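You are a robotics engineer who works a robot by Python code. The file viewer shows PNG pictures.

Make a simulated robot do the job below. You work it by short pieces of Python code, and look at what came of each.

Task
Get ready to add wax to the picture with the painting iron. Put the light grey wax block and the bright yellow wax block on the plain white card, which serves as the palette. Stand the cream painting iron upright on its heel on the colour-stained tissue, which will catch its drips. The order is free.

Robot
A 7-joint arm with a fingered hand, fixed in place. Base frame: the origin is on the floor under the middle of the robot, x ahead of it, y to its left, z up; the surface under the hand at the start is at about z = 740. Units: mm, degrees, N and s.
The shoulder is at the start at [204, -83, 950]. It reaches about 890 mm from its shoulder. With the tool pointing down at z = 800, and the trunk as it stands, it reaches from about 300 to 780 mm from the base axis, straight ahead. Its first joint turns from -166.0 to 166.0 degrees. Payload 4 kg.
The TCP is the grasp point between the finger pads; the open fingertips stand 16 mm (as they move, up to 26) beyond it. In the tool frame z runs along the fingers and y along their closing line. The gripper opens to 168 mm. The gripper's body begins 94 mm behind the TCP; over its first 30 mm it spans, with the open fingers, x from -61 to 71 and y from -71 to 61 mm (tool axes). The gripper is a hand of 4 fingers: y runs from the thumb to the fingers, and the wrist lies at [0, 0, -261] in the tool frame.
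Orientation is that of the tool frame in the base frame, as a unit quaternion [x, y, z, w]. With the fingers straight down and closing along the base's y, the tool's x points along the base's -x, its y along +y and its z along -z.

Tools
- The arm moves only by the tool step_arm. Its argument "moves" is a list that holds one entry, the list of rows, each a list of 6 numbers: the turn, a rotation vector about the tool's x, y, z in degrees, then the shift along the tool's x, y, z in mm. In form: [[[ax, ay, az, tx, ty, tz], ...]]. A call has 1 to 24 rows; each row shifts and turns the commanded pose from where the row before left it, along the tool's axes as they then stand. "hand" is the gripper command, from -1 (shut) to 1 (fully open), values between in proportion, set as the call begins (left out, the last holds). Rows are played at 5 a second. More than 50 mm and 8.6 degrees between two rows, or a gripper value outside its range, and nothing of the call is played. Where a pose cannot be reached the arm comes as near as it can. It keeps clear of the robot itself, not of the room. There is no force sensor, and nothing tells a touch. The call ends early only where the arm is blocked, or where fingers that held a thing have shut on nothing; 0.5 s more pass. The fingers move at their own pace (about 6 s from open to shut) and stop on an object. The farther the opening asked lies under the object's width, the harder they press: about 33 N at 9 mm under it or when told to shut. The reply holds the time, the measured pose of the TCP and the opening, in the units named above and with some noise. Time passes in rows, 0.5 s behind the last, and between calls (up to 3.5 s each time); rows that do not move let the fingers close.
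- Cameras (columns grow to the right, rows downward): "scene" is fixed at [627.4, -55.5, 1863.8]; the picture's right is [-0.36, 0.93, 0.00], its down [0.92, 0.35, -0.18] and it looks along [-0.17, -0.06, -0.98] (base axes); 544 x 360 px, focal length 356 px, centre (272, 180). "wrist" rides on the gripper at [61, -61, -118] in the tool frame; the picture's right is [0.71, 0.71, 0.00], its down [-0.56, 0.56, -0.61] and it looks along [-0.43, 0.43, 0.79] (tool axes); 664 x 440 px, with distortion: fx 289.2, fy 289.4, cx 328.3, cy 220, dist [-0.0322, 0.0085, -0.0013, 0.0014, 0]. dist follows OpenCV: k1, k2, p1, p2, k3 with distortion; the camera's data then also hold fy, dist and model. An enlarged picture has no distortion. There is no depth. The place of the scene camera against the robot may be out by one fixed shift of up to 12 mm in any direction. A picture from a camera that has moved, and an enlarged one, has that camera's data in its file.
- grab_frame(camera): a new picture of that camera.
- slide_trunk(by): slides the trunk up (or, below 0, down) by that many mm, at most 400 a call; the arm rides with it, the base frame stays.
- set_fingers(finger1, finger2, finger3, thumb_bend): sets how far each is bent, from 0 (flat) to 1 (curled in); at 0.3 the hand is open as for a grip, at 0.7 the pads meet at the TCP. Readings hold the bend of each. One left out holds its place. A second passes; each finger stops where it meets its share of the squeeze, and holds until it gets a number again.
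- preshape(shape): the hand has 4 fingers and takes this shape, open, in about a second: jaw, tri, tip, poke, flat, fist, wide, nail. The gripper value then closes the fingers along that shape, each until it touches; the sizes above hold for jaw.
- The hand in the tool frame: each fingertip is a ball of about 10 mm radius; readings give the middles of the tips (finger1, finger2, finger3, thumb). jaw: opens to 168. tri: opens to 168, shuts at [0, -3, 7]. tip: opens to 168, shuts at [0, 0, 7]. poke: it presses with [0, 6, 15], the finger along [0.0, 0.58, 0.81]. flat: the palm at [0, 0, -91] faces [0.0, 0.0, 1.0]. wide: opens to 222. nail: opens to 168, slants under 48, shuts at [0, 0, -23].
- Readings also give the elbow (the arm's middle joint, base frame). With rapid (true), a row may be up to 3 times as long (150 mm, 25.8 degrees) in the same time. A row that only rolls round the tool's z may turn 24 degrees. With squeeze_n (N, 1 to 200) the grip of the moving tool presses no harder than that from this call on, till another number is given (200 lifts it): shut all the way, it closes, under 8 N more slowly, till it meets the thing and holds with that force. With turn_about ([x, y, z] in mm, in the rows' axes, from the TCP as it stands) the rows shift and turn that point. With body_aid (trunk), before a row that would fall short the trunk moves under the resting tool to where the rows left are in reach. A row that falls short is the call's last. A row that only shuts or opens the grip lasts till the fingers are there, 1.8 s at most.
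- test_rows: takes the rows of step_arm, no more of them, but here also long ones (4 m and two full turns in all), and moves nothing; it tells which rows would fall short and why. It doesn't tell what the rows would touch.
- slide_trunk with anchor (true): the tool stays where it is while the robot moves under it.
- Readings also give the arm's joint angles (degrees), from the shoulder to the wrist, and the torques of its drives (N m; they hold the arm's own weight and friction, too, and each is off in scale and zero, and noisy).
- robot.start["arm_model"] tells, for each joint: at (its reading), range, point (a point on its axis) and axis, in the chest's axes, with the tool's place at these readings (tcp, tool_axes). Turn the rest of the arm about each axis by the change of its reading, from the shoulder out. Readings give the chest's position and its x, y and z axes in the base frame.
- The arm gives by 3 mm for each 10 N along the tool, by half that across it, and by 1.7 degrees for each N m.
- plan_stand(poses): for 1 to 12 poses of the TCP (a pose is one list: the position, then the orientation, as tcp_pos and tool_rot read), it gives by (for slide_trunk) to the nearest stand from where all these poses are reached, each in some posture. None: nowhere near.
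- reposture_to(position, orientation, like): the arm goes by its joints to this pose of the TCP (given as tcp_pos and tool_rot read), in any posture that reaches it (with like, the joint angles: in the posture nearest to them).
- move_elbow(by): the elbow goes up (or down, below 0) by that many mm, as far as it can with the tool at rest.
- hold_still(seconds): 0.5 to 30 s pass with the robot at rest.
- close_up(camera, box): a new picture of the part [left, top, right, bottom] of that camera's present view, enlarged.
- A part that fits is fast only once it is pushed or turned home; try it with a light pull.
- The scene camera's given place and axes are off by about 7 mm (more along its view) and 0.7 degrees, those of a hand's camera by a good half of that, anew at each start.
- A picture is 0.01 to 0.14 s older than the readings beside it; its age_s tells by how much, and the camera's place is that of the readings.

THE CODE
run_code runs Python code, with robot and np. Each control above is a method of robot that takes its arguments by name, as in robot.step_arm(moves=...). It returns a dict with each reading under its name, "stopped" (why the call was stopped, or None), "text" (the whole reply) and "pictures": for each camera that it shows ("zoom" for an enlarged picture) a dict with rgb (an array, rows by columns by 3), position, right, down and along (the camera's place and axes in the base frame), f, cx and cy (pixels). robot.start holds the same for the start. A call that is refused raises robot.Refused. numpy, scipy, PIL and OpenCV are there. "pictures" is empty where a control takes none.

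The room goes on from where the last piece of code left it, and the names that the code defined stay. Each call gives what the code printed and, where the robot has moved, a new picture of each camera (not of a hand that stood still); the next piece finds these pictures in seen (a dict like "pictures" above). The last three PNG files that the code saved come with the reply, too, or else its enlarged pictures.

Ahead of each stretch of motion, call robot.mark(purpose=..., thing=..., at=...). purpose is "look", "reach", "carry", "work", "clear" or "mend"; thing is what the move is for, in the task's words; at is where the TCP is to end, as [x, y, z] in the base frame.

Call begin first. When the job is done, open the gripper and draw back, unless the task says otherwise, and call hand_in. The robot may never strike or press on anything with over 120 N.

Request:
begin()

```text
The code runs in /workdir/runs/start0.
t: 0.0
tcp_pos: [526.0, -37.2, 1059.8]
tool_rot: [-0.001, 1.0, 0.0, 0.0]
width: 168.3
shape: jaw
bend: [0.3, 0.3, 0.3, 0.3]
fingertips: [[92.9, 0.8, 7.2], [0.5, 93.6, 7.5], [-93.4, -0.4, 7.0], [-1.0, -92.8, 7.3]]
joint angles: [29.8, -37.5, 0.3, 91.3, -0.4, 88.4, -81.9]
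joint torques: [-0.25, 0.1, -9.67, -4.81, -0.01, 0.05, -0.04]
elbow: [241.1, -76.7, 1291.1]
trunk travel left (down, up): [-514.0, 76.0]
chest position: [-0.3, -0.2, 1028.8]
chest axes: [[1.0, -0.0004, 0.0], [0.0004, 1.0, 0.0], [0.0, 0.0, 1.0]]
at 0 s; pictures: scene, wrist
```

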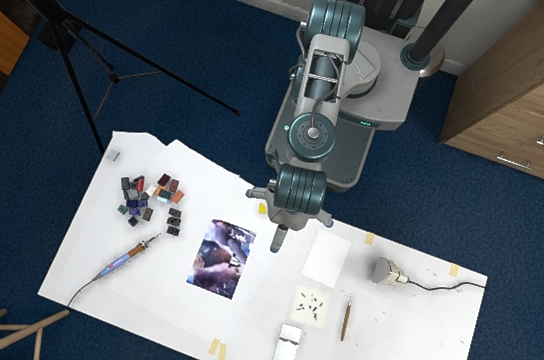

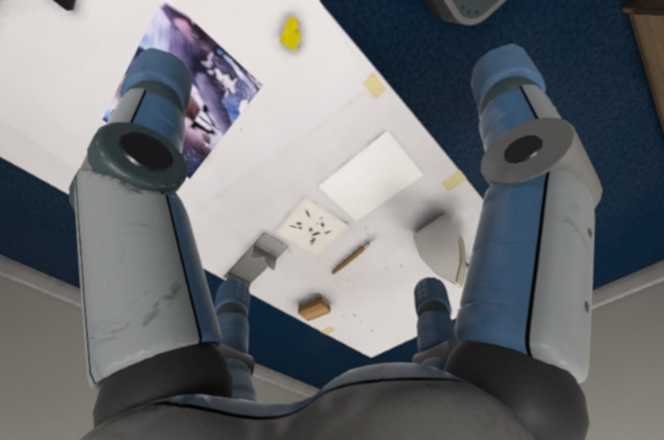

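```python
import numpy as np, cv2
from PIL import Image
print(robot.start.keys())
print(robot.start['arm_model'])
for k,v in robot.start['pictures'].items():
    print(k,{a:b for a,b in v.items() if a!='rgb'})
def zoom(cam,box,name):
    r=robot.close_up(camera=cam,box=box)
    p=r['pictures']['zoom']
    Image.fromarray(p['rgb']).save(name)
    print(name,p['rgb'].shape,{a:b for a,b in p.items() if a!='rgb'})
    return p
z1=zoom('scene',[90,130,210,250],'z1.png')
z2=zoom('scene',[350,235,440,305],'z2.png')
z3=zoom('scene',[270,215,390,360],'z3.png')
```

```text
dict_keys(['stopped', 'text', 't', 'tcp_pos', 'tool_rot', 'width', 'shape', 'bend', 'fingertips', 'joint angles', 'joint torques', 'elbow', 'trunk travel left (down, up)', 'chest position', 'chest axes', 'pictures', 'arm_model'])
{'at': [29.81, -37.48, 0.32, 91.28, -0.4, 88.4, -81.91], 'range': [[-164.0, 164.0], [-135.0, 135.0], [-84.0, 118.0], [2.0, 147.0], [-84.0, 84.0], [-115.0, 115.0], [-172.0, 172.0]], 'point': [[60.0, 0.0, -159.7], [204.0, -82.5, -79.7], [204.0, -82.5, 0.1], [241.1, -77.6, 262.1], [451.6, -49.2, 292.2], [525.7, -38.7, 290.1], [525.7, -38.7, 220.1]], 'axis': [[0.0, 0.0, -1.0], [0.0, 0.0, -1.0], [-0.1334, 0.9911, 0.0], [-0.1334, 0.9911, 0.0], [-0.0276, -0.0037, -0.9996], [-0.1404, 0.9901, 0.0002], [0.0, 0.0002, -1.0]], 'slides': [False, False, False, False, False, False, False], 'tcp': [525.7, -38.6, 29.3], 'tool_axes': [[-1.0, 0.0004, 0.0], [0.0004, 1.0, 0.0002], [0.0, 0.0002, -1.0]]}
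scene {'position': array([ 627.4,  -55.5, 1863.8]), 'right': array([-0.3551,  0.9348,  0.    ]), 'down': array([ 0.9199,  0.3495, -0.178 ]), 'along': array([-0.1664, -0.0632, -0.984 ]), 'f': 356.5, 'cx': 272.0, 'cy': 180.0, 'age_s': 0.067}
wrist {'position': array([ 464.9, -100.9, 1176.8]), 'right': array([-7.061e-01,  7.081e-01,  2.000e-04]), 'down': array([0.5595, 0.5576, 0.6133]), 'along': array([ 0.4342,  0.4331, -0.7898]), 'f': 289.2, 'cx': 328.3, 'cy': 220.0, 'fy': 289.4, 'dist': array([-0.0322,  0.0085, -0.0013,  0.0014,  0.    ]), 'model': 'radial', 'age_s': 0.045}
z1.png (360, 544, 3) {'position': array([ 627.4,  -55.5, 1863.8]), 'right': array([-0.3551,  0.9348,  0.    ]), 'down': array([ 0.9199,  0.3495, -0.178 ]), 'along': array([-0.1664, -0.0632, -0.984 ]), 'f': 1069.5, 'cx': 638.0, 'cy': 150.0, 'age_s': 0.067}
z2.png (360, 544, 3) {'position': array([ 627.4,  -55.5, 1863.8]), 'right': array([-0.3551,  0.9348,  0.    ]), 'down': array([ 0.9199,  0.3495, -0.178 ]), 'along': array([-0.1664, -0.0632, -0.984 ]), 'f': 1833.4, 'cx': -360.6, 'cy': -282.9, 'age_s': 0.067}
z3.png (360, 544, 3) {'position': array([ 627.4,  -55.5, 1863.8]), 'right': array([-0.3551,  0.9348,  0.    ]), 'down': array([ 0.9199,  0.3495, -0.178 ]), 'along': array([-0.1664, -0.0632, -0.984 ]), 'f': 885.1, 'cx': 128.0, 'cy': -86.9, 'age_s': 0.067}
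at 0 s; pictures: z1.png, z2.png, z3.png
```

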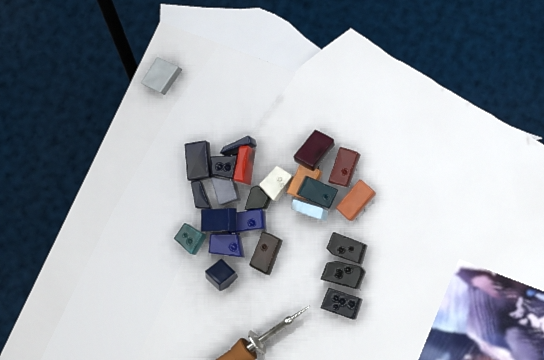

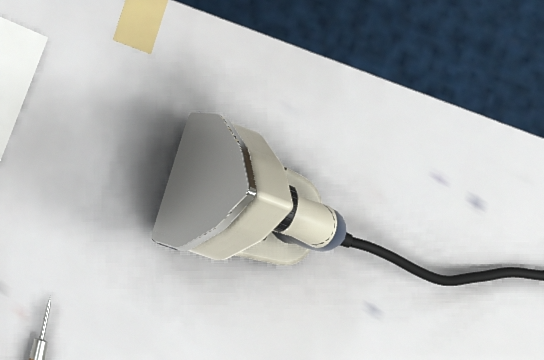

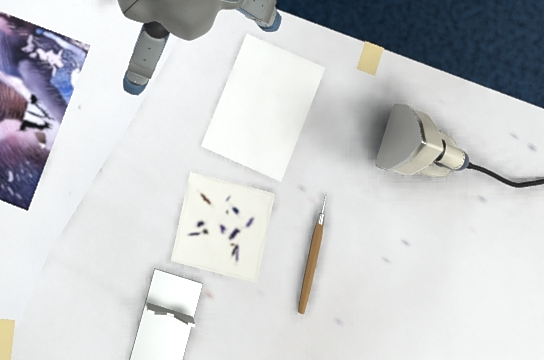

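```python
w1=zoom('wrist',[390,200,500,300],'w1.png')
w2=zoom('wrist',[255,5,330,60],'w2.png')
w3=zoom('wrist',[215,180,385,340],'w3.png')
```

```text
w1.png (441, 664, 3) {'position': array([ 464.9, -100.9, 1176.8]), 'right': array([-7.061e-01,  7.081e-01,  2.000e-04]), 'down': array([0.5595, 0.5576, 0.6133]), 'along': array([ 0.4342,  0.4331, -0.7898]), 'f': 1260.6, 'cx': -180.8, 'cy': 87.3, 'age_s': 0.045}
w2.png (441, 664, 3) {'position': array([ 464.9, -100.9, 1176.8]), 'right': array([-7.061e-01,  7.081e-01,  2.000e-04]), 'down': array([0.5595, 0.5576, 0.6133]), 'along': array([ 0.4342,  0.4331, -0.7898]), 'f': 2232.6, 'cx': 614.5, 'cy': 1683.7, 'age_s': 0.045}
w3.png (441, 664, 3) {'position': array([ 464.9, -100.9, 1176.8]), 'right': array([-7.061e-01,  7.081e-01,  2.000e-04]), 'down': array([0.5595, 0.5576, 0.6133]), 'along': array([ 0.4342,  0.4331, -0.7898]), 'f': 787.9, 'cx': 410.7, 'cy': 109.3, 'age_s': 0.045}
at 0 s; pictures: w1.png, w2.png, w3.png
```

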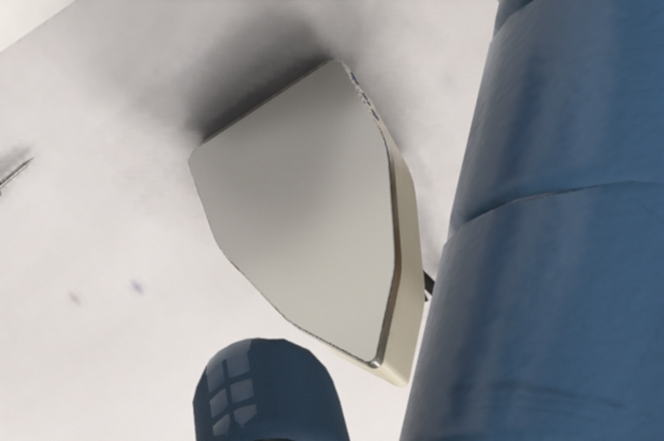

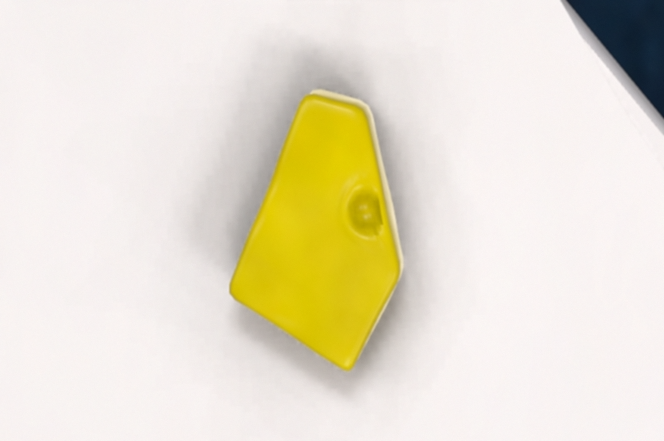

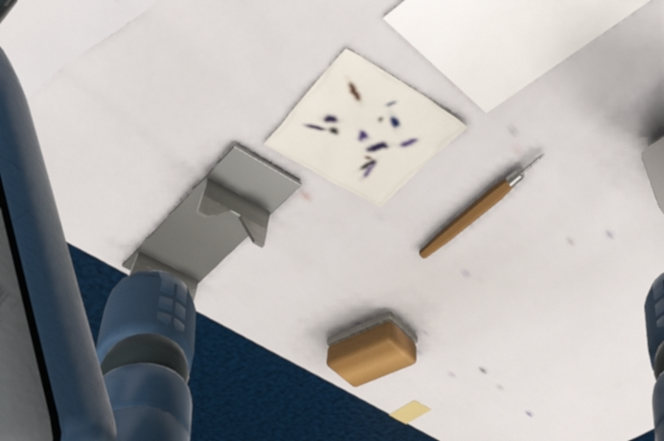

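```python
z4=zoom('scene',[92,140,138,170],'z4.png')
z5=zoom('scene',[240,193,286,223],'z5.png')
z6=zoom('scene',[360,220,544,340],'z6.png')
```

```text
z4.png (360, 544, 3) {'position': array([ 627.4,  -55.5, 1863.8]), 'right': array([-0.3551,  0.9348,  0.    ]), 'down': array([ 0.9199,  0.3495, -0.178 ]), 'along': array([-0.1664, -0.0632, -0.984 ]), 'f': 4216.0, 'cx': 2128.7, 'cy': 475.7, 'age_s': 0.067}
z5.png (360, 544, 3) {'position': array([ 627.4,  -55.5, 1863.8]), 'right': array([-0.3551,  0.9348,  0.    ]), 'down': array([ 0.9199,  0.3495, -0.178 ]), 'along': array([-0.1664, -0.0632, -0.984 ]), 'f': 4216.0, 'cx': 378.4, 'cy': -151.1, 'age_s': 0.067}
z6.png (360, 544, 3) {'position': array([ 627.4,  -55.5, 1863.8]), 'right': array([-0.3551,  0.9348,  0.    ]), 'down': array([ 0.9199,  0.3495, -0.178 ]), 'along': array([-0.1664, -0.0632, -0.984 ]), 'f': 1054.0, 'cx': -260.2, 'cy': -115.7, 'age_s': 0.067}
at 0 s; pictures: z4.png, z5.png, z6.png
```

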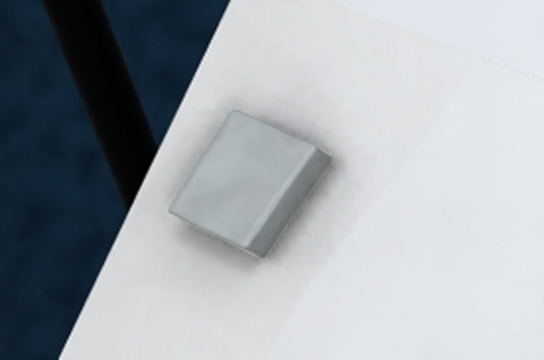

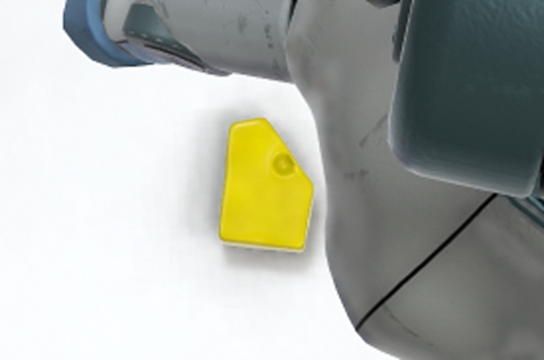

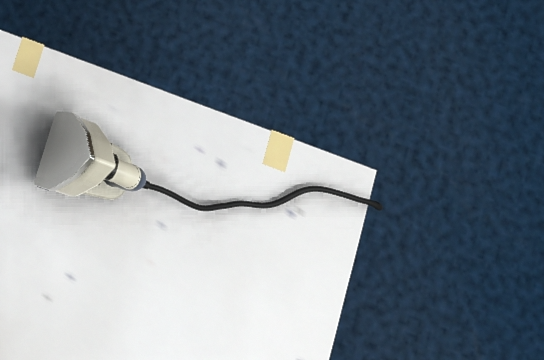

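```python
from scipy.spatial.transform import Rotation as Rot
np.set_printoptions(precision=1,suppress=True,linewidth=150)
def ray(p,u,v):
    if 'dist' in p:
        K=np.array([[p['f'],0,p['cx']],[0,p['fy'],p['cy']],[0,0,1]])
        x,y=cv2.undistortPoints(np.array([[[u,v]]],float),K,np.array(p['dist']))[0,0]
    else:
        x,y=(u-p['cx'])/p['f'],(v-p['cy'])/p['f']
    d=p['along']+x*p['right']+y*p['down']
    return np.array(p['position'],float),d/np.linalg.norm(d)
def onz(p,u,v,z=740):
    o,d=ray(p,u,v); return o+d*(z-o[2])/d[2]
def tri(*obs):
    A=np.zeros((3,3));b=np.zeros(3);rs=[]
    for p,u,v in obs:
        o,d=ray(p,u,v);M=np.eye(3)-np.outer(d,d);A+=M;b+=M@o;rs.append((o,M))
    X=np.linalg.solve(A,b)
    return X,np.array([np.linalg.norm(M@(X-o)) for o,M in rs])
def proj(p,X):
    d=np.array(X,float)-p['position'];x,y=d@p['right']/(d@p['along']),d@p['down']/(d@p['along'])
    if 'dist' in p:
        k1,k2,p1,p2,k3=p['dist'];r2=x*x+y*y;c=1+k1*r2+k2*r2*r2
        x,y=x*c+2*p1*x*y+p2*(r2+2*x*x),y*c+p1*(r2+2*y*y)+2*p2*x*y
    return np.array([p['cx']+p['f']*x,p['cy']+p.get('fy',p['f'])*y]).T
S0=robot.start['pictures']['scene'];W0=robot.start['pictures']['wrist']
pairs={'tis_a':((z3,190,172),(w3,346,47)),'tis_b':((z3,275,194),(w3,467,126)),'tis_c':((z3,258,281),(w3,381,207)),'tis_d':((z3,171,261),(w3,264,144)),
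'card_a':((z3,201,146),(w3,383,18)),'card_b':((z3,279,181),(w3,487,112)),'card_c':((z3,324,68),(W0,424,175)),'card_d':((z3,248,34),(W0,387,131)),
'yel1':((z5,220,239),(w2,230,291)),'yel2':((z5,304,250),(w2,350,371)),'yel3':((z5,314,187),(w2,401,268)),'yel4':((z5,265,119),(w2,366,106)),'yel5':((z5,231,124),(w2,308,94)),
'irontip':((z2,250,192),(w1,377,365)),'ironA':((z2,153,239),(w1,191,155)),'ironB':((z2,192,115),(w1,334,60)),'bodytip':((z2,288,188),(w1,405,386)),
'stylus_end':((z3,301,313),(w3,421,255)),'stylus_tip':((z3,325,194),(w3,543,153)),'rest1':((z3,155,270),(w3,236,144)),'rest2':((z3,202,283),(w3,301,182))}
for k,(a,b) in pairs.items():
    X,e=tri(a,b);print(k,X,e,onz(*a),onz(*b))
for uv in [(232,110),(317,146),(250,250),(168,211)]:print('grey',onz(z4,*uv,755))
for uv in [(333,158),(264,259)]:print('greybottom',onz(z4,*uv,740))
for uv in [(146,184),(175,198),(205,208),(260,204),(310,189),(345,194),(380,206),(376,170),(330,358),(0,31)]:print('cord/edge',onz(z6,*uv,742))
```

```text
tis_a [707.4  66.6 732. ] [9.4 9.4] [711.8  57.9 740. ] [698.3  71.5 740. ]
tis_b [692.9 170.2 740.9] [9.1 9.1] [699.3 163.7 740. ] [687.4 177.7 740. ]
tis_c [796.7 185.1 736.7] [8.7 8.7] [801.4 177.5 740. ] [789.4 190.1 740. ]
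tis_d [814.5  81.4 730.4] [9.3 9.3] [817.1  72.  740. ] [802.9  85.7 740. ]
card_a [672.8  68.1 733.9] [9.3 9.3] [678.   59.9 740. ] [664.9  73.4 740. ]
card_b [675.7 170.4 740.4] [10.3 10.3] [683.1 163.3 740. ] [668.8 178.4 740. ]
card_c [527.  173.  752.3] [9.2 9.2] [534.4 171.4 740. ] [520.6 185.8 740. ]
card_d [522.7  72.  747.8] [7.6 7.6] [528.3  68.5 740. ] [517.6  79.9 740. ]
yel1 [ 548.1 -123.4  712.1] [8.1 8.1] [ 551.1 -129.6  740. ] [ 541.9 -114.6  740. ]
yel2 [ 542.2 -100.5  719.7] [8.4 8.4] [ 545.9 -107.6  740. ] [536.6 -92.8 740. ]
yel3 [ 524.8 -104.3  714.8] [8.4 8.4] [ 529.2 -111.2  740. ] [519.4 -96.5 740. ]
yel4 [ 511.8 -124.4  702.8] [8.2 8.2] [ 516.9 -130.   740. ] [ 506.8 -115.1  740. ]
yel5 [ 517.1 -132.5  704. ] [8.1 8.1] [ 521.3 -138.   740. ] [ 512.2 -122.7  740. ]
irontip [576.5 265.9 896.9] [8.1 8.1] [576.8 314.  740. ] [628.4 479.1 740. ]
ironA [615.3 269.2 753.6] [9. 9.] [623.  268.3 740. ] [612.6 286.9 740. ]
ironB [541.  265.8 758. ] [7.1 7.1] [546.3 268.  740. ] [537.6 285.4 740. ]
bodytip [571.2 280.9 899.8] [4.4 4.4] [566.6 334.4 740. ] [626.7 505.3 740. ]
stylus_end [811.5 244.2 740. ] [8.9 8.9] [817.2 237.4 740. ] [806.2 251.4 740. ]
stylus_tip [670.1 225.7 744.6] [9.5 9.5] [677.6 220.8 740. ] [665.3 236.  740. ]
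rest1 [831.9  67.7 726.8] [9.7 9.7] [833.6  57.6 740. ] [817.3  71.3 740. ]
rest2 [824.  124.9 731.9] [9.5 9.5] [827.4 115.5 740. ] [812.9 129.  740. ]
grey [ 528.4 -644.   755. ]
grey [ 529.4 -618.1  755. ]
grey [ 562.1 -622.7  755. ]
grey [ 560.1 -648.   755. ]
greybottom [ 529.6 -620.2  740. ]
greybottom [ 562.1 -625.7  740. ]
cord/edge [582.2 374.3 742. ]
cord/edge [585.  406.2 742. ]
cord/edge [583.5 437.8 742. ]
cord/edge [559.7 489.4 742. ]
cord/edge [527.1 533.4 742. ]
cord/edge [519.2 568.3 742. ]
cord/edge [517.9 604.9 742. ]
cord/edge [484.6 592.  742. ]
cord/edge [678.2 595.4 742. ]
cord/edge [487.3 184.9 742. ]
at 0 s; pictures: none, as the robot has not moved
```

```python
import time,datetime
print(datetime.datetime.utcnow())
t0=time.time()
z7=zoom('scene',[455,262,545,322],'z7.png')
print(time.time()-t0)
z8=zoom('scene',[362,248,424,290],'z8.png')
Image.fromarray(z8['rgb']).resize((1088,720),Image.LANCZOS).save('z8.png')
def Rdown(yaw):
    return Rot.from_euler('z',yaw,degrees=True)*Rot.from_quat([0,1,0,0])
def pose(p,R): return list(map(float,p))+list(map(float,R.as_quat()))
print(robot.plan_stand(poses=[pose([528,-110,745],Rdown(15)),pose([538,-620,745],Rdown(0)),pose([538,-620,850],Rdown(0)),pose([590,125,745],Rdown(0)),pose([575,310,850],Rdown(0)),pose([747,130,850],Rdown(0)),pose([747,130,900],Rdown(0))])['text'])
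```

```text
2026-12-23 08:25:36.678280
Traceback (most recent call last):
  File "code5", line 5, in <module>
    z7=zoom('scene',[455,262,545,322],'z7.png')
  File "code1", line 9, in zoom
    r=robot.close_up(camera=cam,box=box)
Refused: 545 is not a number from 0 to 544
at 0 s; pictures: none, as the robot has not moved
```

```python
t0=time.time()
z7=zoom('scene',[440,262,530,322],'z7.png')
print(time.time()-t0)
z8=zoom('scene',[362,248,424,290],'z8.png')
Image.fromarray(z8['rgb']).resize((1088,720),Image.LANCZOS).save('z8.png')
def Rdown(yaw):
    return Rot.from_euler('z',yaw,degrees=True)*Rot.from_quat([0,1,0,0])
def pose(p,R): return list(map(float,p))+list(map(float,R.as_quat()))
print(robot.plan_stand(poses=[pose([528,-110,745],Rdown(15)),pose([538,-620,745],Rdown(0)),pose([538,-620,850],Rdown(0)),pose([590,125,745],Rdown(0)),pose([575,310,850],Rdown(0)),pose([747,130,850],Rdown(0)),pose([747,130,900],Rdown(0))])['text'])
```

```text
z7.png (360, 544, 3) {'position': array([ 627.4,  -55.5, 1863.8]), 'right': array([-0.4,  0.9,  0. ]), 'down': array([ 0.9,  0.3, -0.2]), 'along': array([-0.2, -0.1, -1. ]), 'f': 2139.0, 'cx': -1006.0, 'cy': -492.0, 'age_s': 0.067}
0.8144762516021729
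z8.png (360, 544, 3) {'position': array([ 627.4,  -55.5, 1863.8]), 'right': array([-0.4,  0.9,  0. ]), 'down': array([ 0.9,  0.3, -0.2]), 'along': array([-0.2, -0.1, -1. ]), 'f': 3055.7, 'cx': -765.1, 'cy': -582.9, 'age_s': 0.067}
by: None
at 0 s; pictures: scene, wrist, z7.png, z8.png
```

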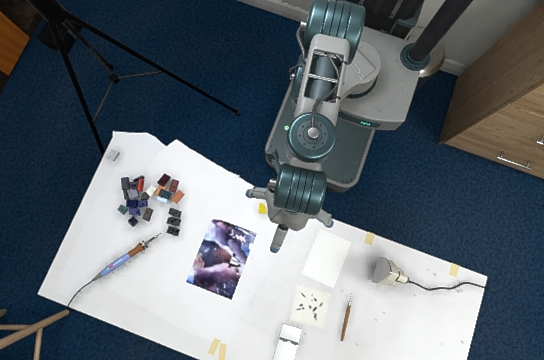

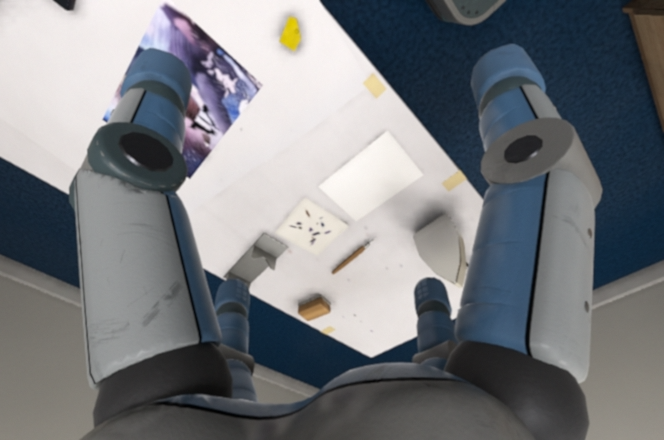

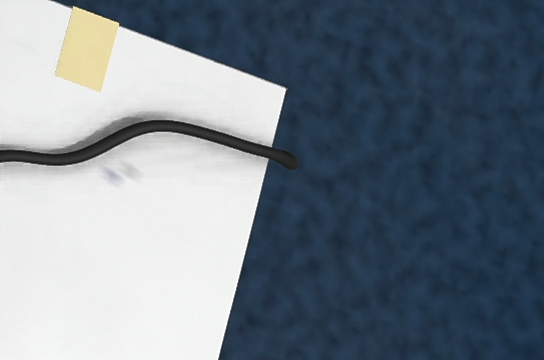

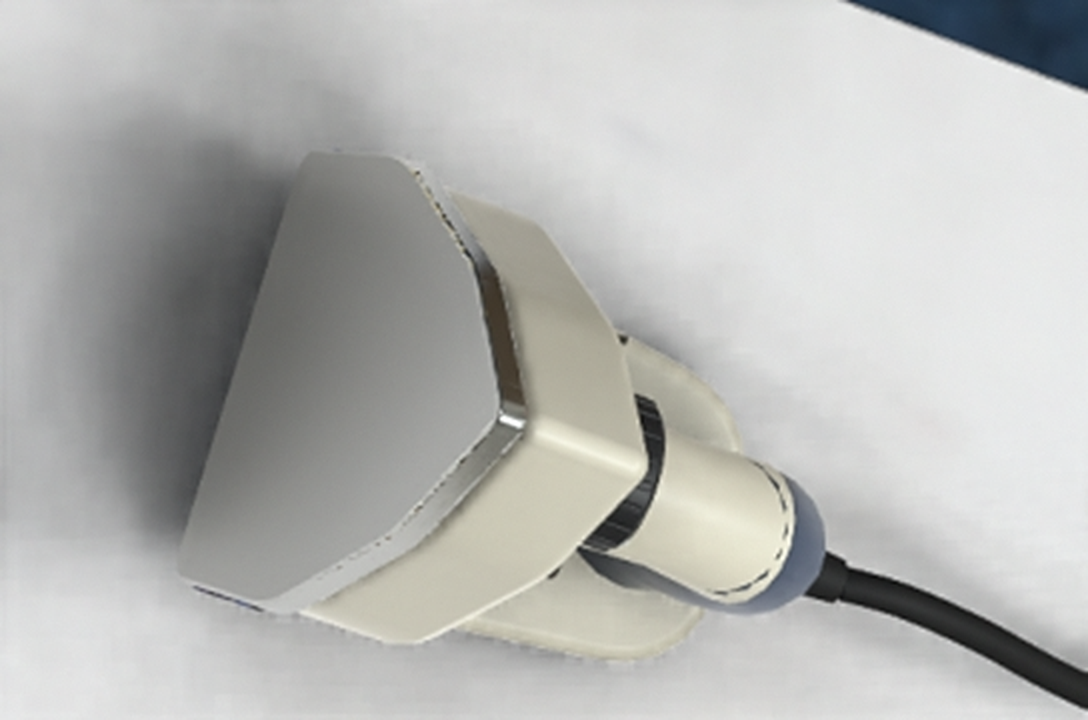

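```python
for p in [[528,-110,745],[538,-620,745],[538,-620,850],[590,125,745],[575,310,850],[747,130,850],[747,130,900]]:
    print(p,robot.plan_stand(poses=[pose(p,Rdown(0))])['text'])
AM=robot.start['arm_model']
def fk(q,zc=1028.8,all=False):
    T=np.eye(4);pts=[]
    for i in range(7):
        a=np.array(AM['axis'][i]);a/=np.linalg.norm(a);p=np.array(AM['point'][i])
        pts.append((T@np.r_[p,1])[:3]+[0,0,zc])
        R=Rot.from_rotvec(a*np.radians(q[i]-AM['at'][i])).as_matrix()
        M=np.eye(4);M[:3,:3]=R;M[:3,3]=p-R@p;T=T@M
    P=(T@np.r_[AM['tcp'],1])[:3]+[0,0,zc];R=Rot.from_matrix(T[:3,:3]@np.array(AM['tool_axes']).T)
    return (P,R,pts) if all else (P,R)
from scipy.optimize import least_squares
lo,hi=np.array(AM['range']).T
def ik(p,R,q0,zc=1028.8):
    def f(q):
        P,Q=fk(q,zc);return np.r_[P-p,(Q*R.inv()).as_rotvec()*300,(q-q0)*0.01]
    s=least_squares(f,np.clip(q0,lo+1e-3,hi-1e-3),bounds=(lo,hi));return s.x,np.linalg.norm(s.fun[:6])
q0=np.array(robot.start['joint angles'])
for p in [[528,-110,745],[538,-620,745],[538,-620,850],[590,125,745],[575,310,850],[747,130,850],[747,130,900]]:
    print(p,ik(np.array(p),Rdown(0),q0))
```

```text
[528, -110, 745] by: 0.0
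[538, -620, 745] by: None
[538, -620, 850] by: None
[590, 125, 745] by: 0.0
[575, 310, 850] by: 0.0
[747, 130, 850] by: None
[747, 130, 900] by: None
[528, -110, 745] (array([ 43.5, -44.2,  31.9, 117.1,   0. ,  31.1, -89.3]), np.float64(0.002613580241394109))
[538, -620, 745] (array([  52.4,   -0. ,   84.6,   15. ,    0. ,   74.4, -142.4]), np.float64(48.49326551043368))
[538, -620, 850] (array([  52.4,   -0. ,   74.4,   15. ,   -0. ,   84.1, -142.4]), np.float64(52.232294491239784))
[590, 125, 745] (array([ 19.8, -45.6,  41.9,  97.6,   0. ,  40.5, -64.2]), np.float64(0.0017635081922915377))
[575, 310, 850] (array([ -1.1, -40.2,  39.2,  78. ,   0. ,  62.8, -48.7]), np.float64(0.0015652562850642874))
[747, 130, 850] (array([ -0.4, -13.4,  61.9,  37.2,   0. ,  80.9, -76.1]), np.float64(0.011768348301326843))
[747, 130, 900] (array([ -5. ,  -7.5,  62.1,  26.8,   0.1,  91. , -77.6]), np.float64(0.02694063209379202))
at 0 s; pictures: scene, wrist
```

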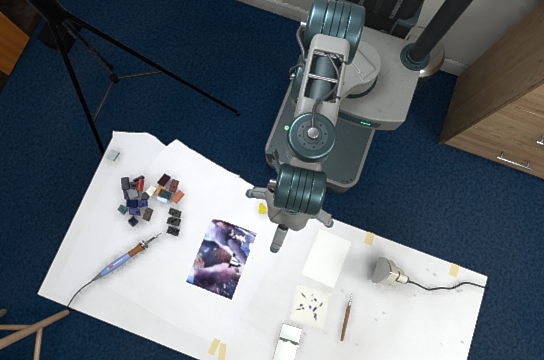

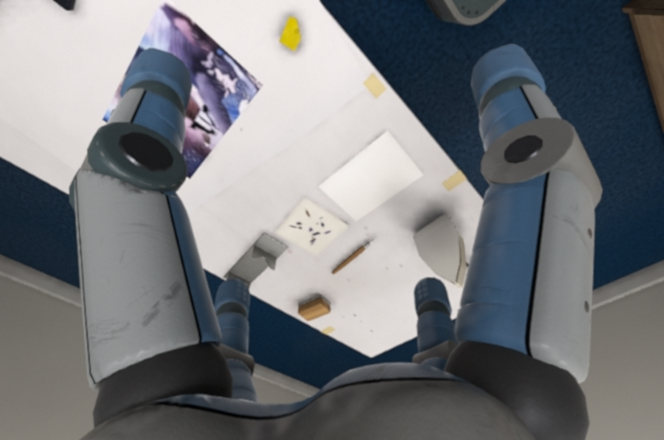

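```python
from scipy.spatial.transform import Slerp
from scipy.interpolate import PchipInterpolator
ST={'p':np.array(robot.start['tcp_pos'],float),'R':Rot.from_quat(robot.start['tool_rot']),'last':robot.start}
def rows_from(poses,p=None,R=None):
    p=ST['p'] if p is None else p;R=ST['R'] if R is None else R
    rows=[]
    for P,Q in poses:
        rows.append([float(x) for x in np.r_[(R.inv()*Q).as_rotvec(degrees=True),R.inv().apply(np.array(P,float)-p)]]);p,R=np.array(P,float),Q
    return rows
def test(poses):
    return robot.test_rows(moves=[rows_from(poses)])['text']
def Rlean(yaw,lean):  # fingers lean toward +x (after yaw), about the closing line
    return Rot.from_euler('z',yaw,degrees=True)*Rot.from_euler('y',-lean,degrees=True)*Rot.from_quat([0,1,0,0])
for l in [15,20,25,30,35]:
    print(l,ik(np.array([538,-620,745]),Rlean(-7,l),q0),test([([538,-620,800],Rlean(-7,l)),([538,-620,745],Rlean(-7,l))]))
print(test([([747,130,900],Rdown(0)),([747,130,820],Rdown(0))]))
for uv in [(161,4),(262,8),(321,48),(352,29),(528,139),(160,25),(0,358)]:print('edge',onz(z1,*uv))
print('tripod',onz(S0,238,113,0),onz(S0,113,77,300),onz(S0,55,30,700))
def tiles(cam):
    W,H=(664,440) if cam=='wrist' else (544,360)
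    out=[]
    for i in range(5):
        for j in range(5):
            l=int(i*W*3/16);t=int(j*H*3/16)
            out.append(robot.close_up(camera=cam,box=[l,t,l+W//4,t+H//4])['pictures']['zoom'])
    return out
def ortho(T,x0,x1,y0,y1,z=740,s=2):
    # picture: right=+y, down=+x
    ys,xs=np.meshgrid(y0+np.arange(int((y1-y0)*s))/s,x0+np.arange(int((x1-x0)*s))/s)
    X=np.stack([xs,ys,np.full_like(xs,z)],-1).reshape(-1,3)
    img=np.zeros(xs.shape+(3,),np.uint8);best=np.zeros(xs.shape)
    for p in T:
        uv=proj(p,X).reshape(xs.shape+(2,)).astype(np.float32);h,w=p['rgb'].shape[:2]
        m=np.minimum(np.minimum(uv[...,0],w-1-uv[...,0]),np.minimum(uv[...,1],h-1-uv[...,1]))
        m[((X-p['position'])@p['along']).reshape(xs.shape)<=0]=-1
        im=cv2.remap(p['rgb'],uv[...,0],uv[...,1],cv2.INTER_LINEAR);k=m>best;img[k]=im[k];best[k]=m[k]
    return img
TW0=tiles('wrist');TS0=tiles('scene')
Image.fromarray(ortho(TS0,380,1050,-720,640,s=1)).save('o_s.png')
Image.fromarray(ortho(TW0,380,1050,-720,640,s=1)).save('o_w.png')
print(TW0[0]['position'],TW0[-1]['position'])
```

```text
15 (array([  57.2,    1.6,   83.2,   20. ,  -24.9,   62.6, -117.9]), np.float64(19.574955882302014)) would fall short: row 1, 2 (row 1: the arm can't take that pose from this posture; short by 44.0 mm and 1.0 degrees; no clear posture reaches the last pose from here; it does with the tool turned by [-14.0, 2.0, -4.0] degrees about the base axes; with body_aid the robot looks for a place from which the rows are in reach)
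fingertips at the last pose, as now bent (base frame): [[449.0, -610.0, 713.0], [550.0, -529.0, 737.0], [627.0, -633.0, 761.0], [527.0, -714.0, 737.0]]
20 (array([  59. ,    1.7,   83.4,   21.2,  -30.6,   58. , -114.9]), np.float64(11.701013578551047)) would fall short: row 1, 2 (row 1: the arm can't take that pose from this posture; short by 25.0 mm and 1.0 degrees; no clear posture reaches the last pose from here; it does with the tool turned by [-14.0, 2.0, -5.0] degrees about the base axes; with body_aid the robot looks for a place from which the rows are in reach)
fingertips at the last pose, as now bent (base frame): [[452.0, -611.0, 706.0], [550.0, -529.0, 737.0], [625.0, -633.0, 769.0], [527.0, -714.0, 737.0]]
25 (array([  60.8,    1.8,   83.9,   21.9,  -35.4,   53.3, -113. ]), np.float64(4.497826595446438)) would fall short: row 1, 2 (row 1: the arm can't take that pose from this posture; short by 11.0 mm and 0.0 degrees; no clear posture reaches the last pose from here; it does with the tool turned by [-13.0, 2.0, -6.0] degrees about the base axes; with body_aid the robot looks for a place from which the rows are in reach)
fingertips at the last pose, as now bent (base frame): [[456.0, -611.0, 698.0], [551.0, -529.0, 738.0], [623.0, -632.0, 777.0], [528.0, -714.0, 738.0]]
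30 (array([  64.3,   -1. ,   79.8,   32.3,  -35.5,   44.3, -116. ]), np.float64(0.021827288364765895)) every row is in reach
fingertips at the last pose, as now bent (base frame): [[460.0, -612.0, 691.0], [551.0, -530.0, 738.0], [620.0, -632.0, 784.0], [528.0, -714.0, 738.0]]
35 (array([  67.5,   -3.3,   76.2,   42.3,  -36. ,   34.9, -119.2]), np.float64(0.008860966986064372)) every row is in reach
fingertips at the last pose, as now bent (base frame): [[465.0, -612.0, 685.0], [552.0, -530.0, 738.0], [616.0, -631.0, 792.0], [529.0, -714.0, 738.0]]
every row is in reach
fingertips at the last pose, as now bent (base frame): [[654.0, 128.0, 812.0], [747.0, 221.0, 812.0], [840.0, 128.0, 812.0], [747.0, 35.0, 812.0]]
edge [ 471.  -673.6  740. ]
edge [ 435.8 -568.3  740. ]
edge [ 454.4 -489.7  740. ]
edge [ 422.8 -466.7  740. ]
edge [ 468.  -241.9  740. ]
edge [ 493.  -664.4  740. ]
edge [ 874.9 -665.5  740. ]
tripod [  28.5 -483.     0. ] [  168.3 -1029.9   300. ] [  195.6 -1053.1   700. ]
[ 464.9 -100.9 1176.8] [ 464.9 -100.9 1176.8]
at 0 s; pictures: scene, wrist, o_s.png, o_w.png
```

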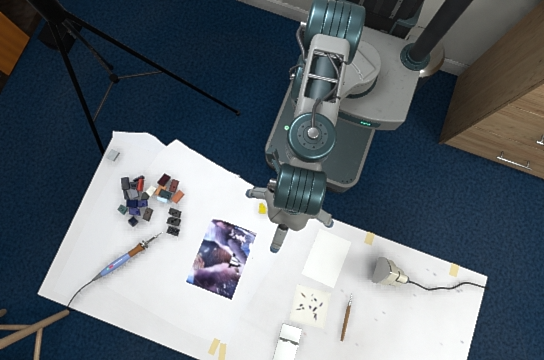

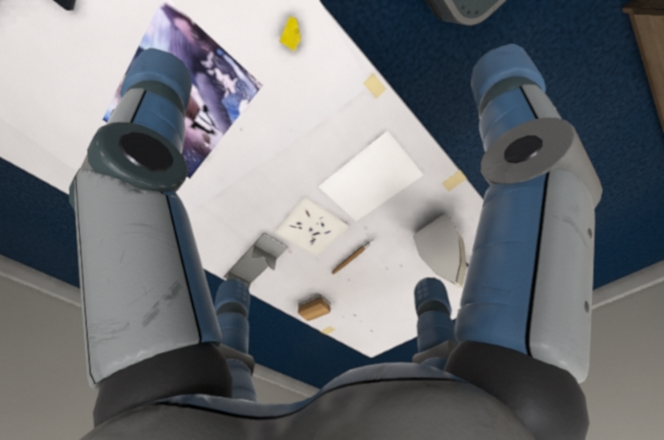

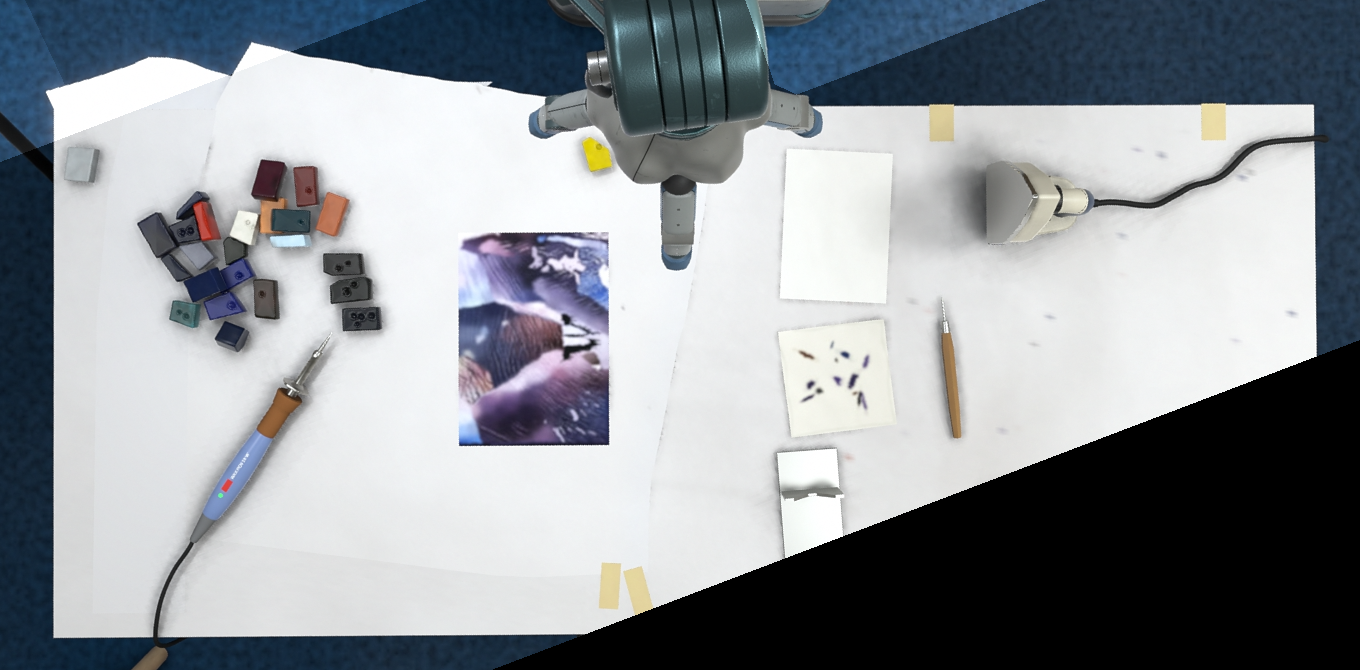

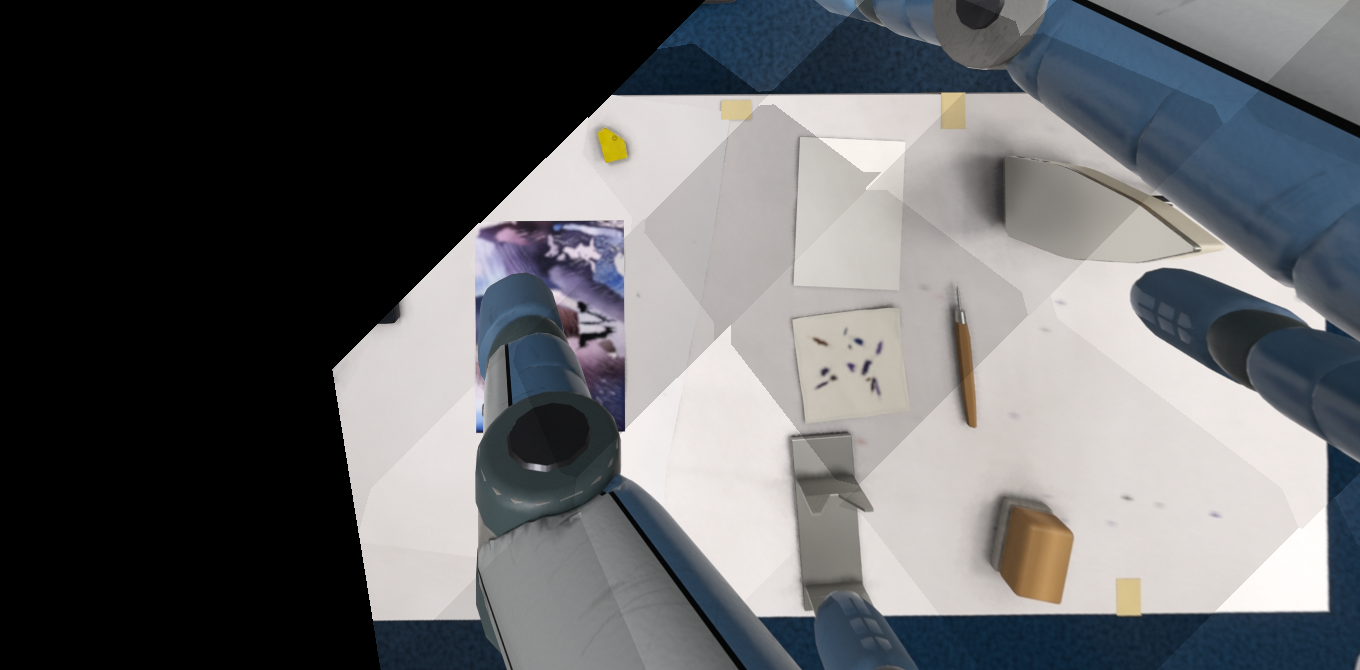

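```python
def hv(w): return float(np.clip(w/84-1,-1,1))
def path(wps,n=None,vmax=38,wmax=6.5):
    P=np.array([ST['p']]+[np.array(w[0],float) for w in wps]);Rs=Rot.concatenate([ST['R']]+[w[1] for w in wps])
    d=[max(np.linalg.norm(P[i+1]-P[i])/vmax,np.degrees((Rs[i].inv()*Rs[i+1]).magnitude())/wmax,1e-3) for i in range(len(wps))]
    s=np.r_[0,np.cumsum(d)];f=PchipInterpolator(s,P);sl=Slerp(s,Rs)
    if n is None:n=min(24,int(np.ceil(s[-1]))+3)
    k=np.arange(n)+.5;v=np.minimum(1,np.minimum(k,n-k)/3.);t=np.clip(np.cumsum(v)/v.sum()*s[-1],0,s[-1])
    return [(f(x),sl(x)) for x in t]
def show(r):
    ST['last']=r
    for k in ['stopped','t','tcp_pos','tool_rot','width','bend','fingertips','joint angles','joint torques','chest position']:print(k,r.get(k))
    print('tips base',np.array(r['tcp_pos'])+Rot.from_quat(r['tool_rot']).apply(r['fingertips']))
def go(poses,**kw):
    r=robot.step_arm(moves=[rows_from(poses)],**kw)
    ST['p'],ST['R']=np.array(poses[-1][0],float),poses[-1][1]
    print('cmd',ST['p'],'rot err',(ST['R'].inv()*Rot.from_quat(r['tool_rot'])).as_rotvec(degrees=True))
    show(r)
    if r['stopped']:print(r['text'])
    return r
def zoomat(cam,X,half,name,pic=None):
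    W,H=(664,440) if cam=='wrist' else (544,360)
    p=pic or robot.grab_frame(camera=cam)['pictures'][cam]
    u,v=proj(p,X);hw=half;hh=half*H/W
    l=int(np.clip(u-hw,0,W-2*hw));t=int(np.clip(v-hh,0,H-2*hh))
    return zoom(cam,[l,t,int(l+2*hw),int(t+2*hh)],name)
def zoom(cam,box,name):
    p=robot.close_up(camera=cam,box=box)['pictures']['zoom'];Image.fromarray(p['rgb']).save(name);return p
robot.mark(purpose='reach',thing='bright yellow wax block',at=[527,-107,745])
show(robot.preshape(shape='nail'))
r=go(path([([527,-107,815],Rdown(14))],n=18),hand=hv(38))
y1=zoomat('wrist',[527,-107,746],70,'y1.png')
```

```text
stopped None
t 0.9
tcp_pos [526.0, -36.9, 1059.8]
tool_rot [-0.001, 1.0, 0.0, 0.0]
width 168.3
bend [0.09, 0.3, 0.09, 0.3]
fingertips [[118.8, 0.4, -9.2], [0.5, 93.6, 7.5], [-118.8, -0.2, -8.4], [-1.0, -92.8, 7.3]]
joint angles [29.8, -37.5, 0.3, 91.3, -0.4, 88.4, -81.9]
joint torques [-0.19, 0.07, -9.6, -4.97, 0.0, 0.06, -0.07]
chest position [-0.3, -0.2, 1028.8]
tips base [[ 407.2  -36.7 1069. ]
 [ 525.3   56.7 1052.3]
 [ 644.8  -36.9 1068.2]
 [ 527.2 -129.7 1052.5]]
cmd [ 527. -107.  815.] rot err [-0.1  0.1 -0. ]
stopped None
t 4.9
tcp_pos [526.4, -107.9, 813.2]
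tool_rot [-0.122, 0.992, 0.001, -0.001]
width 36.6
bend [0.04, 0.68, 0.04, 0.45]
fingertips [[124.1, -0.9, -13.2], [-0.2, 27.9, -23.0], [-124.3, -0.4, -12.8], [0.1, -27.6, -23.4]]
joint angles [40.7, -40.5, 20.0, 118.2, -0.1, 41.9, -104.1]
joint torques [-0.45, 0.07, -12.69, -3.94, 0.18, -0.03, -0.03]
chest position [-0.3, -0.2, 1028.8]
tips base [[ 406.2 -138.9  826.6]
 [ 519.9  -80.8  836.3]
 [ 647.1  -78.2  825.8]
 [ 533.  -134.7  836.5]]
at 5 s; pictures: scene, wrist, y1.png
```

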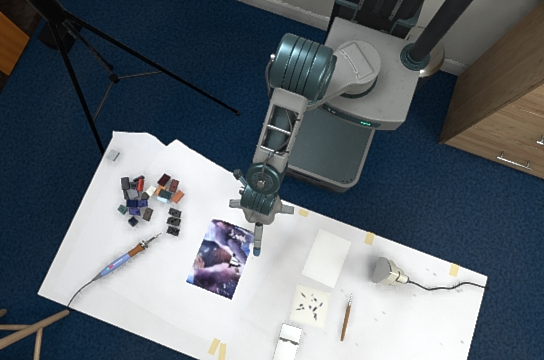

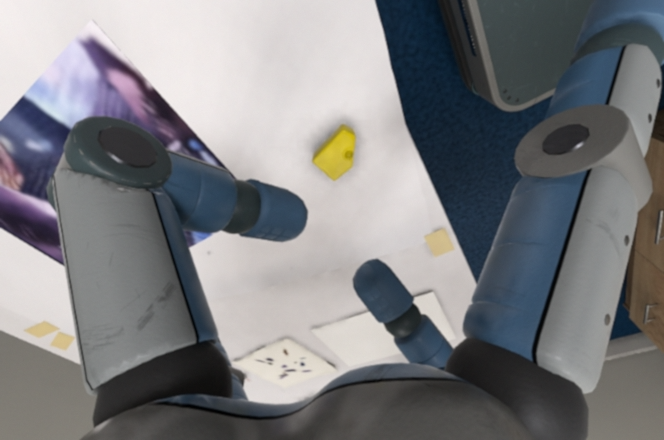

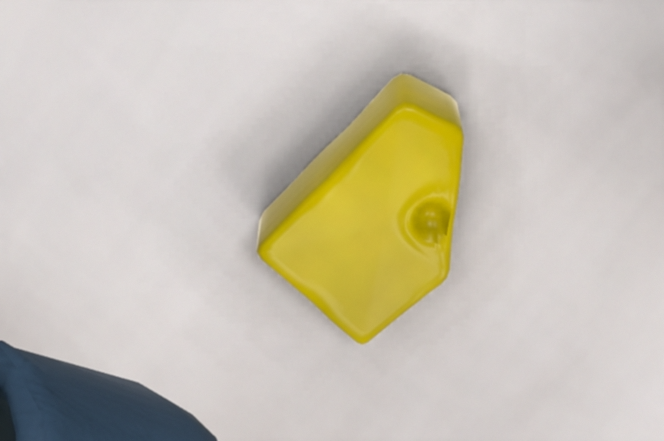

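```python
TW1=tiles('wrist');W1=seen['wrist']
pairs={'yel1':((w2,230,291),(y1,258,250)),'yel2':((w2,350,371),(y1,362,345)),'yel3':((w2,400,270),(y1,447,277)),'yel4':((w2,364,108),(y1,462,126)),'yel5':((w2,308,94),(y1,406,104)),
'bot5':((w2,312,89),(y1,403,72)),'bot4':((w2,369,103),(y1,457,99))}
for k,(a,b) in pairs.items():
    X,e=tri(a,b);print(k,X,e,onz(*a,752),onz(*b,752))
A=ortho(TW0,460,850,-270,220,s=2);B=ortho(TW1,460,850,-270,220,s=2)
Image.fromarray(A).save('a.png');Image.fromarray(B).save('b.png')
f1=zoom('wrist',[230,160,460,340],'f1.png')
```

```text
yel1 [ 537.5 -113.6  756.2] [1.6 1.6] [ 539.8 -114.2  752. ] [ 537.2 -111.6  752. ]
yel2 [532.5 -92.8 756.5] [1.5 1.5] [534.6 -93.  752. ] [532.3 -90.3 752. ]
yel3 [516.2 -96.5 757.4] [1.3 1.3] [518.2 -96.6 752. ] [515.8 -93.7 752. ]
yel4 [ 504.3 -114.5  756.4] [1.4 1.4] [ 506.1 -114.8  752. ] [ 503.4 -112.8  752. ]
yel5 [ 508.9 -121.6  758.1] [1.3 1.3] [ 510.9 -122.1  752. ] [ 508.4 -119.4  752. ]
bot5 [ 508.8 -122.1  747.9] [1.6 1.6] [ 510. -122.  752.] [ 506.6 -123.4  752. ]
bot4 [ 504.1 -114.7  747.2] [1.4 1.4] [ 505.1 -114.6  752. ] [ 502.2 -116.5  752. ]
at 5 s; pictures: a.png, b.png, f1.png
```

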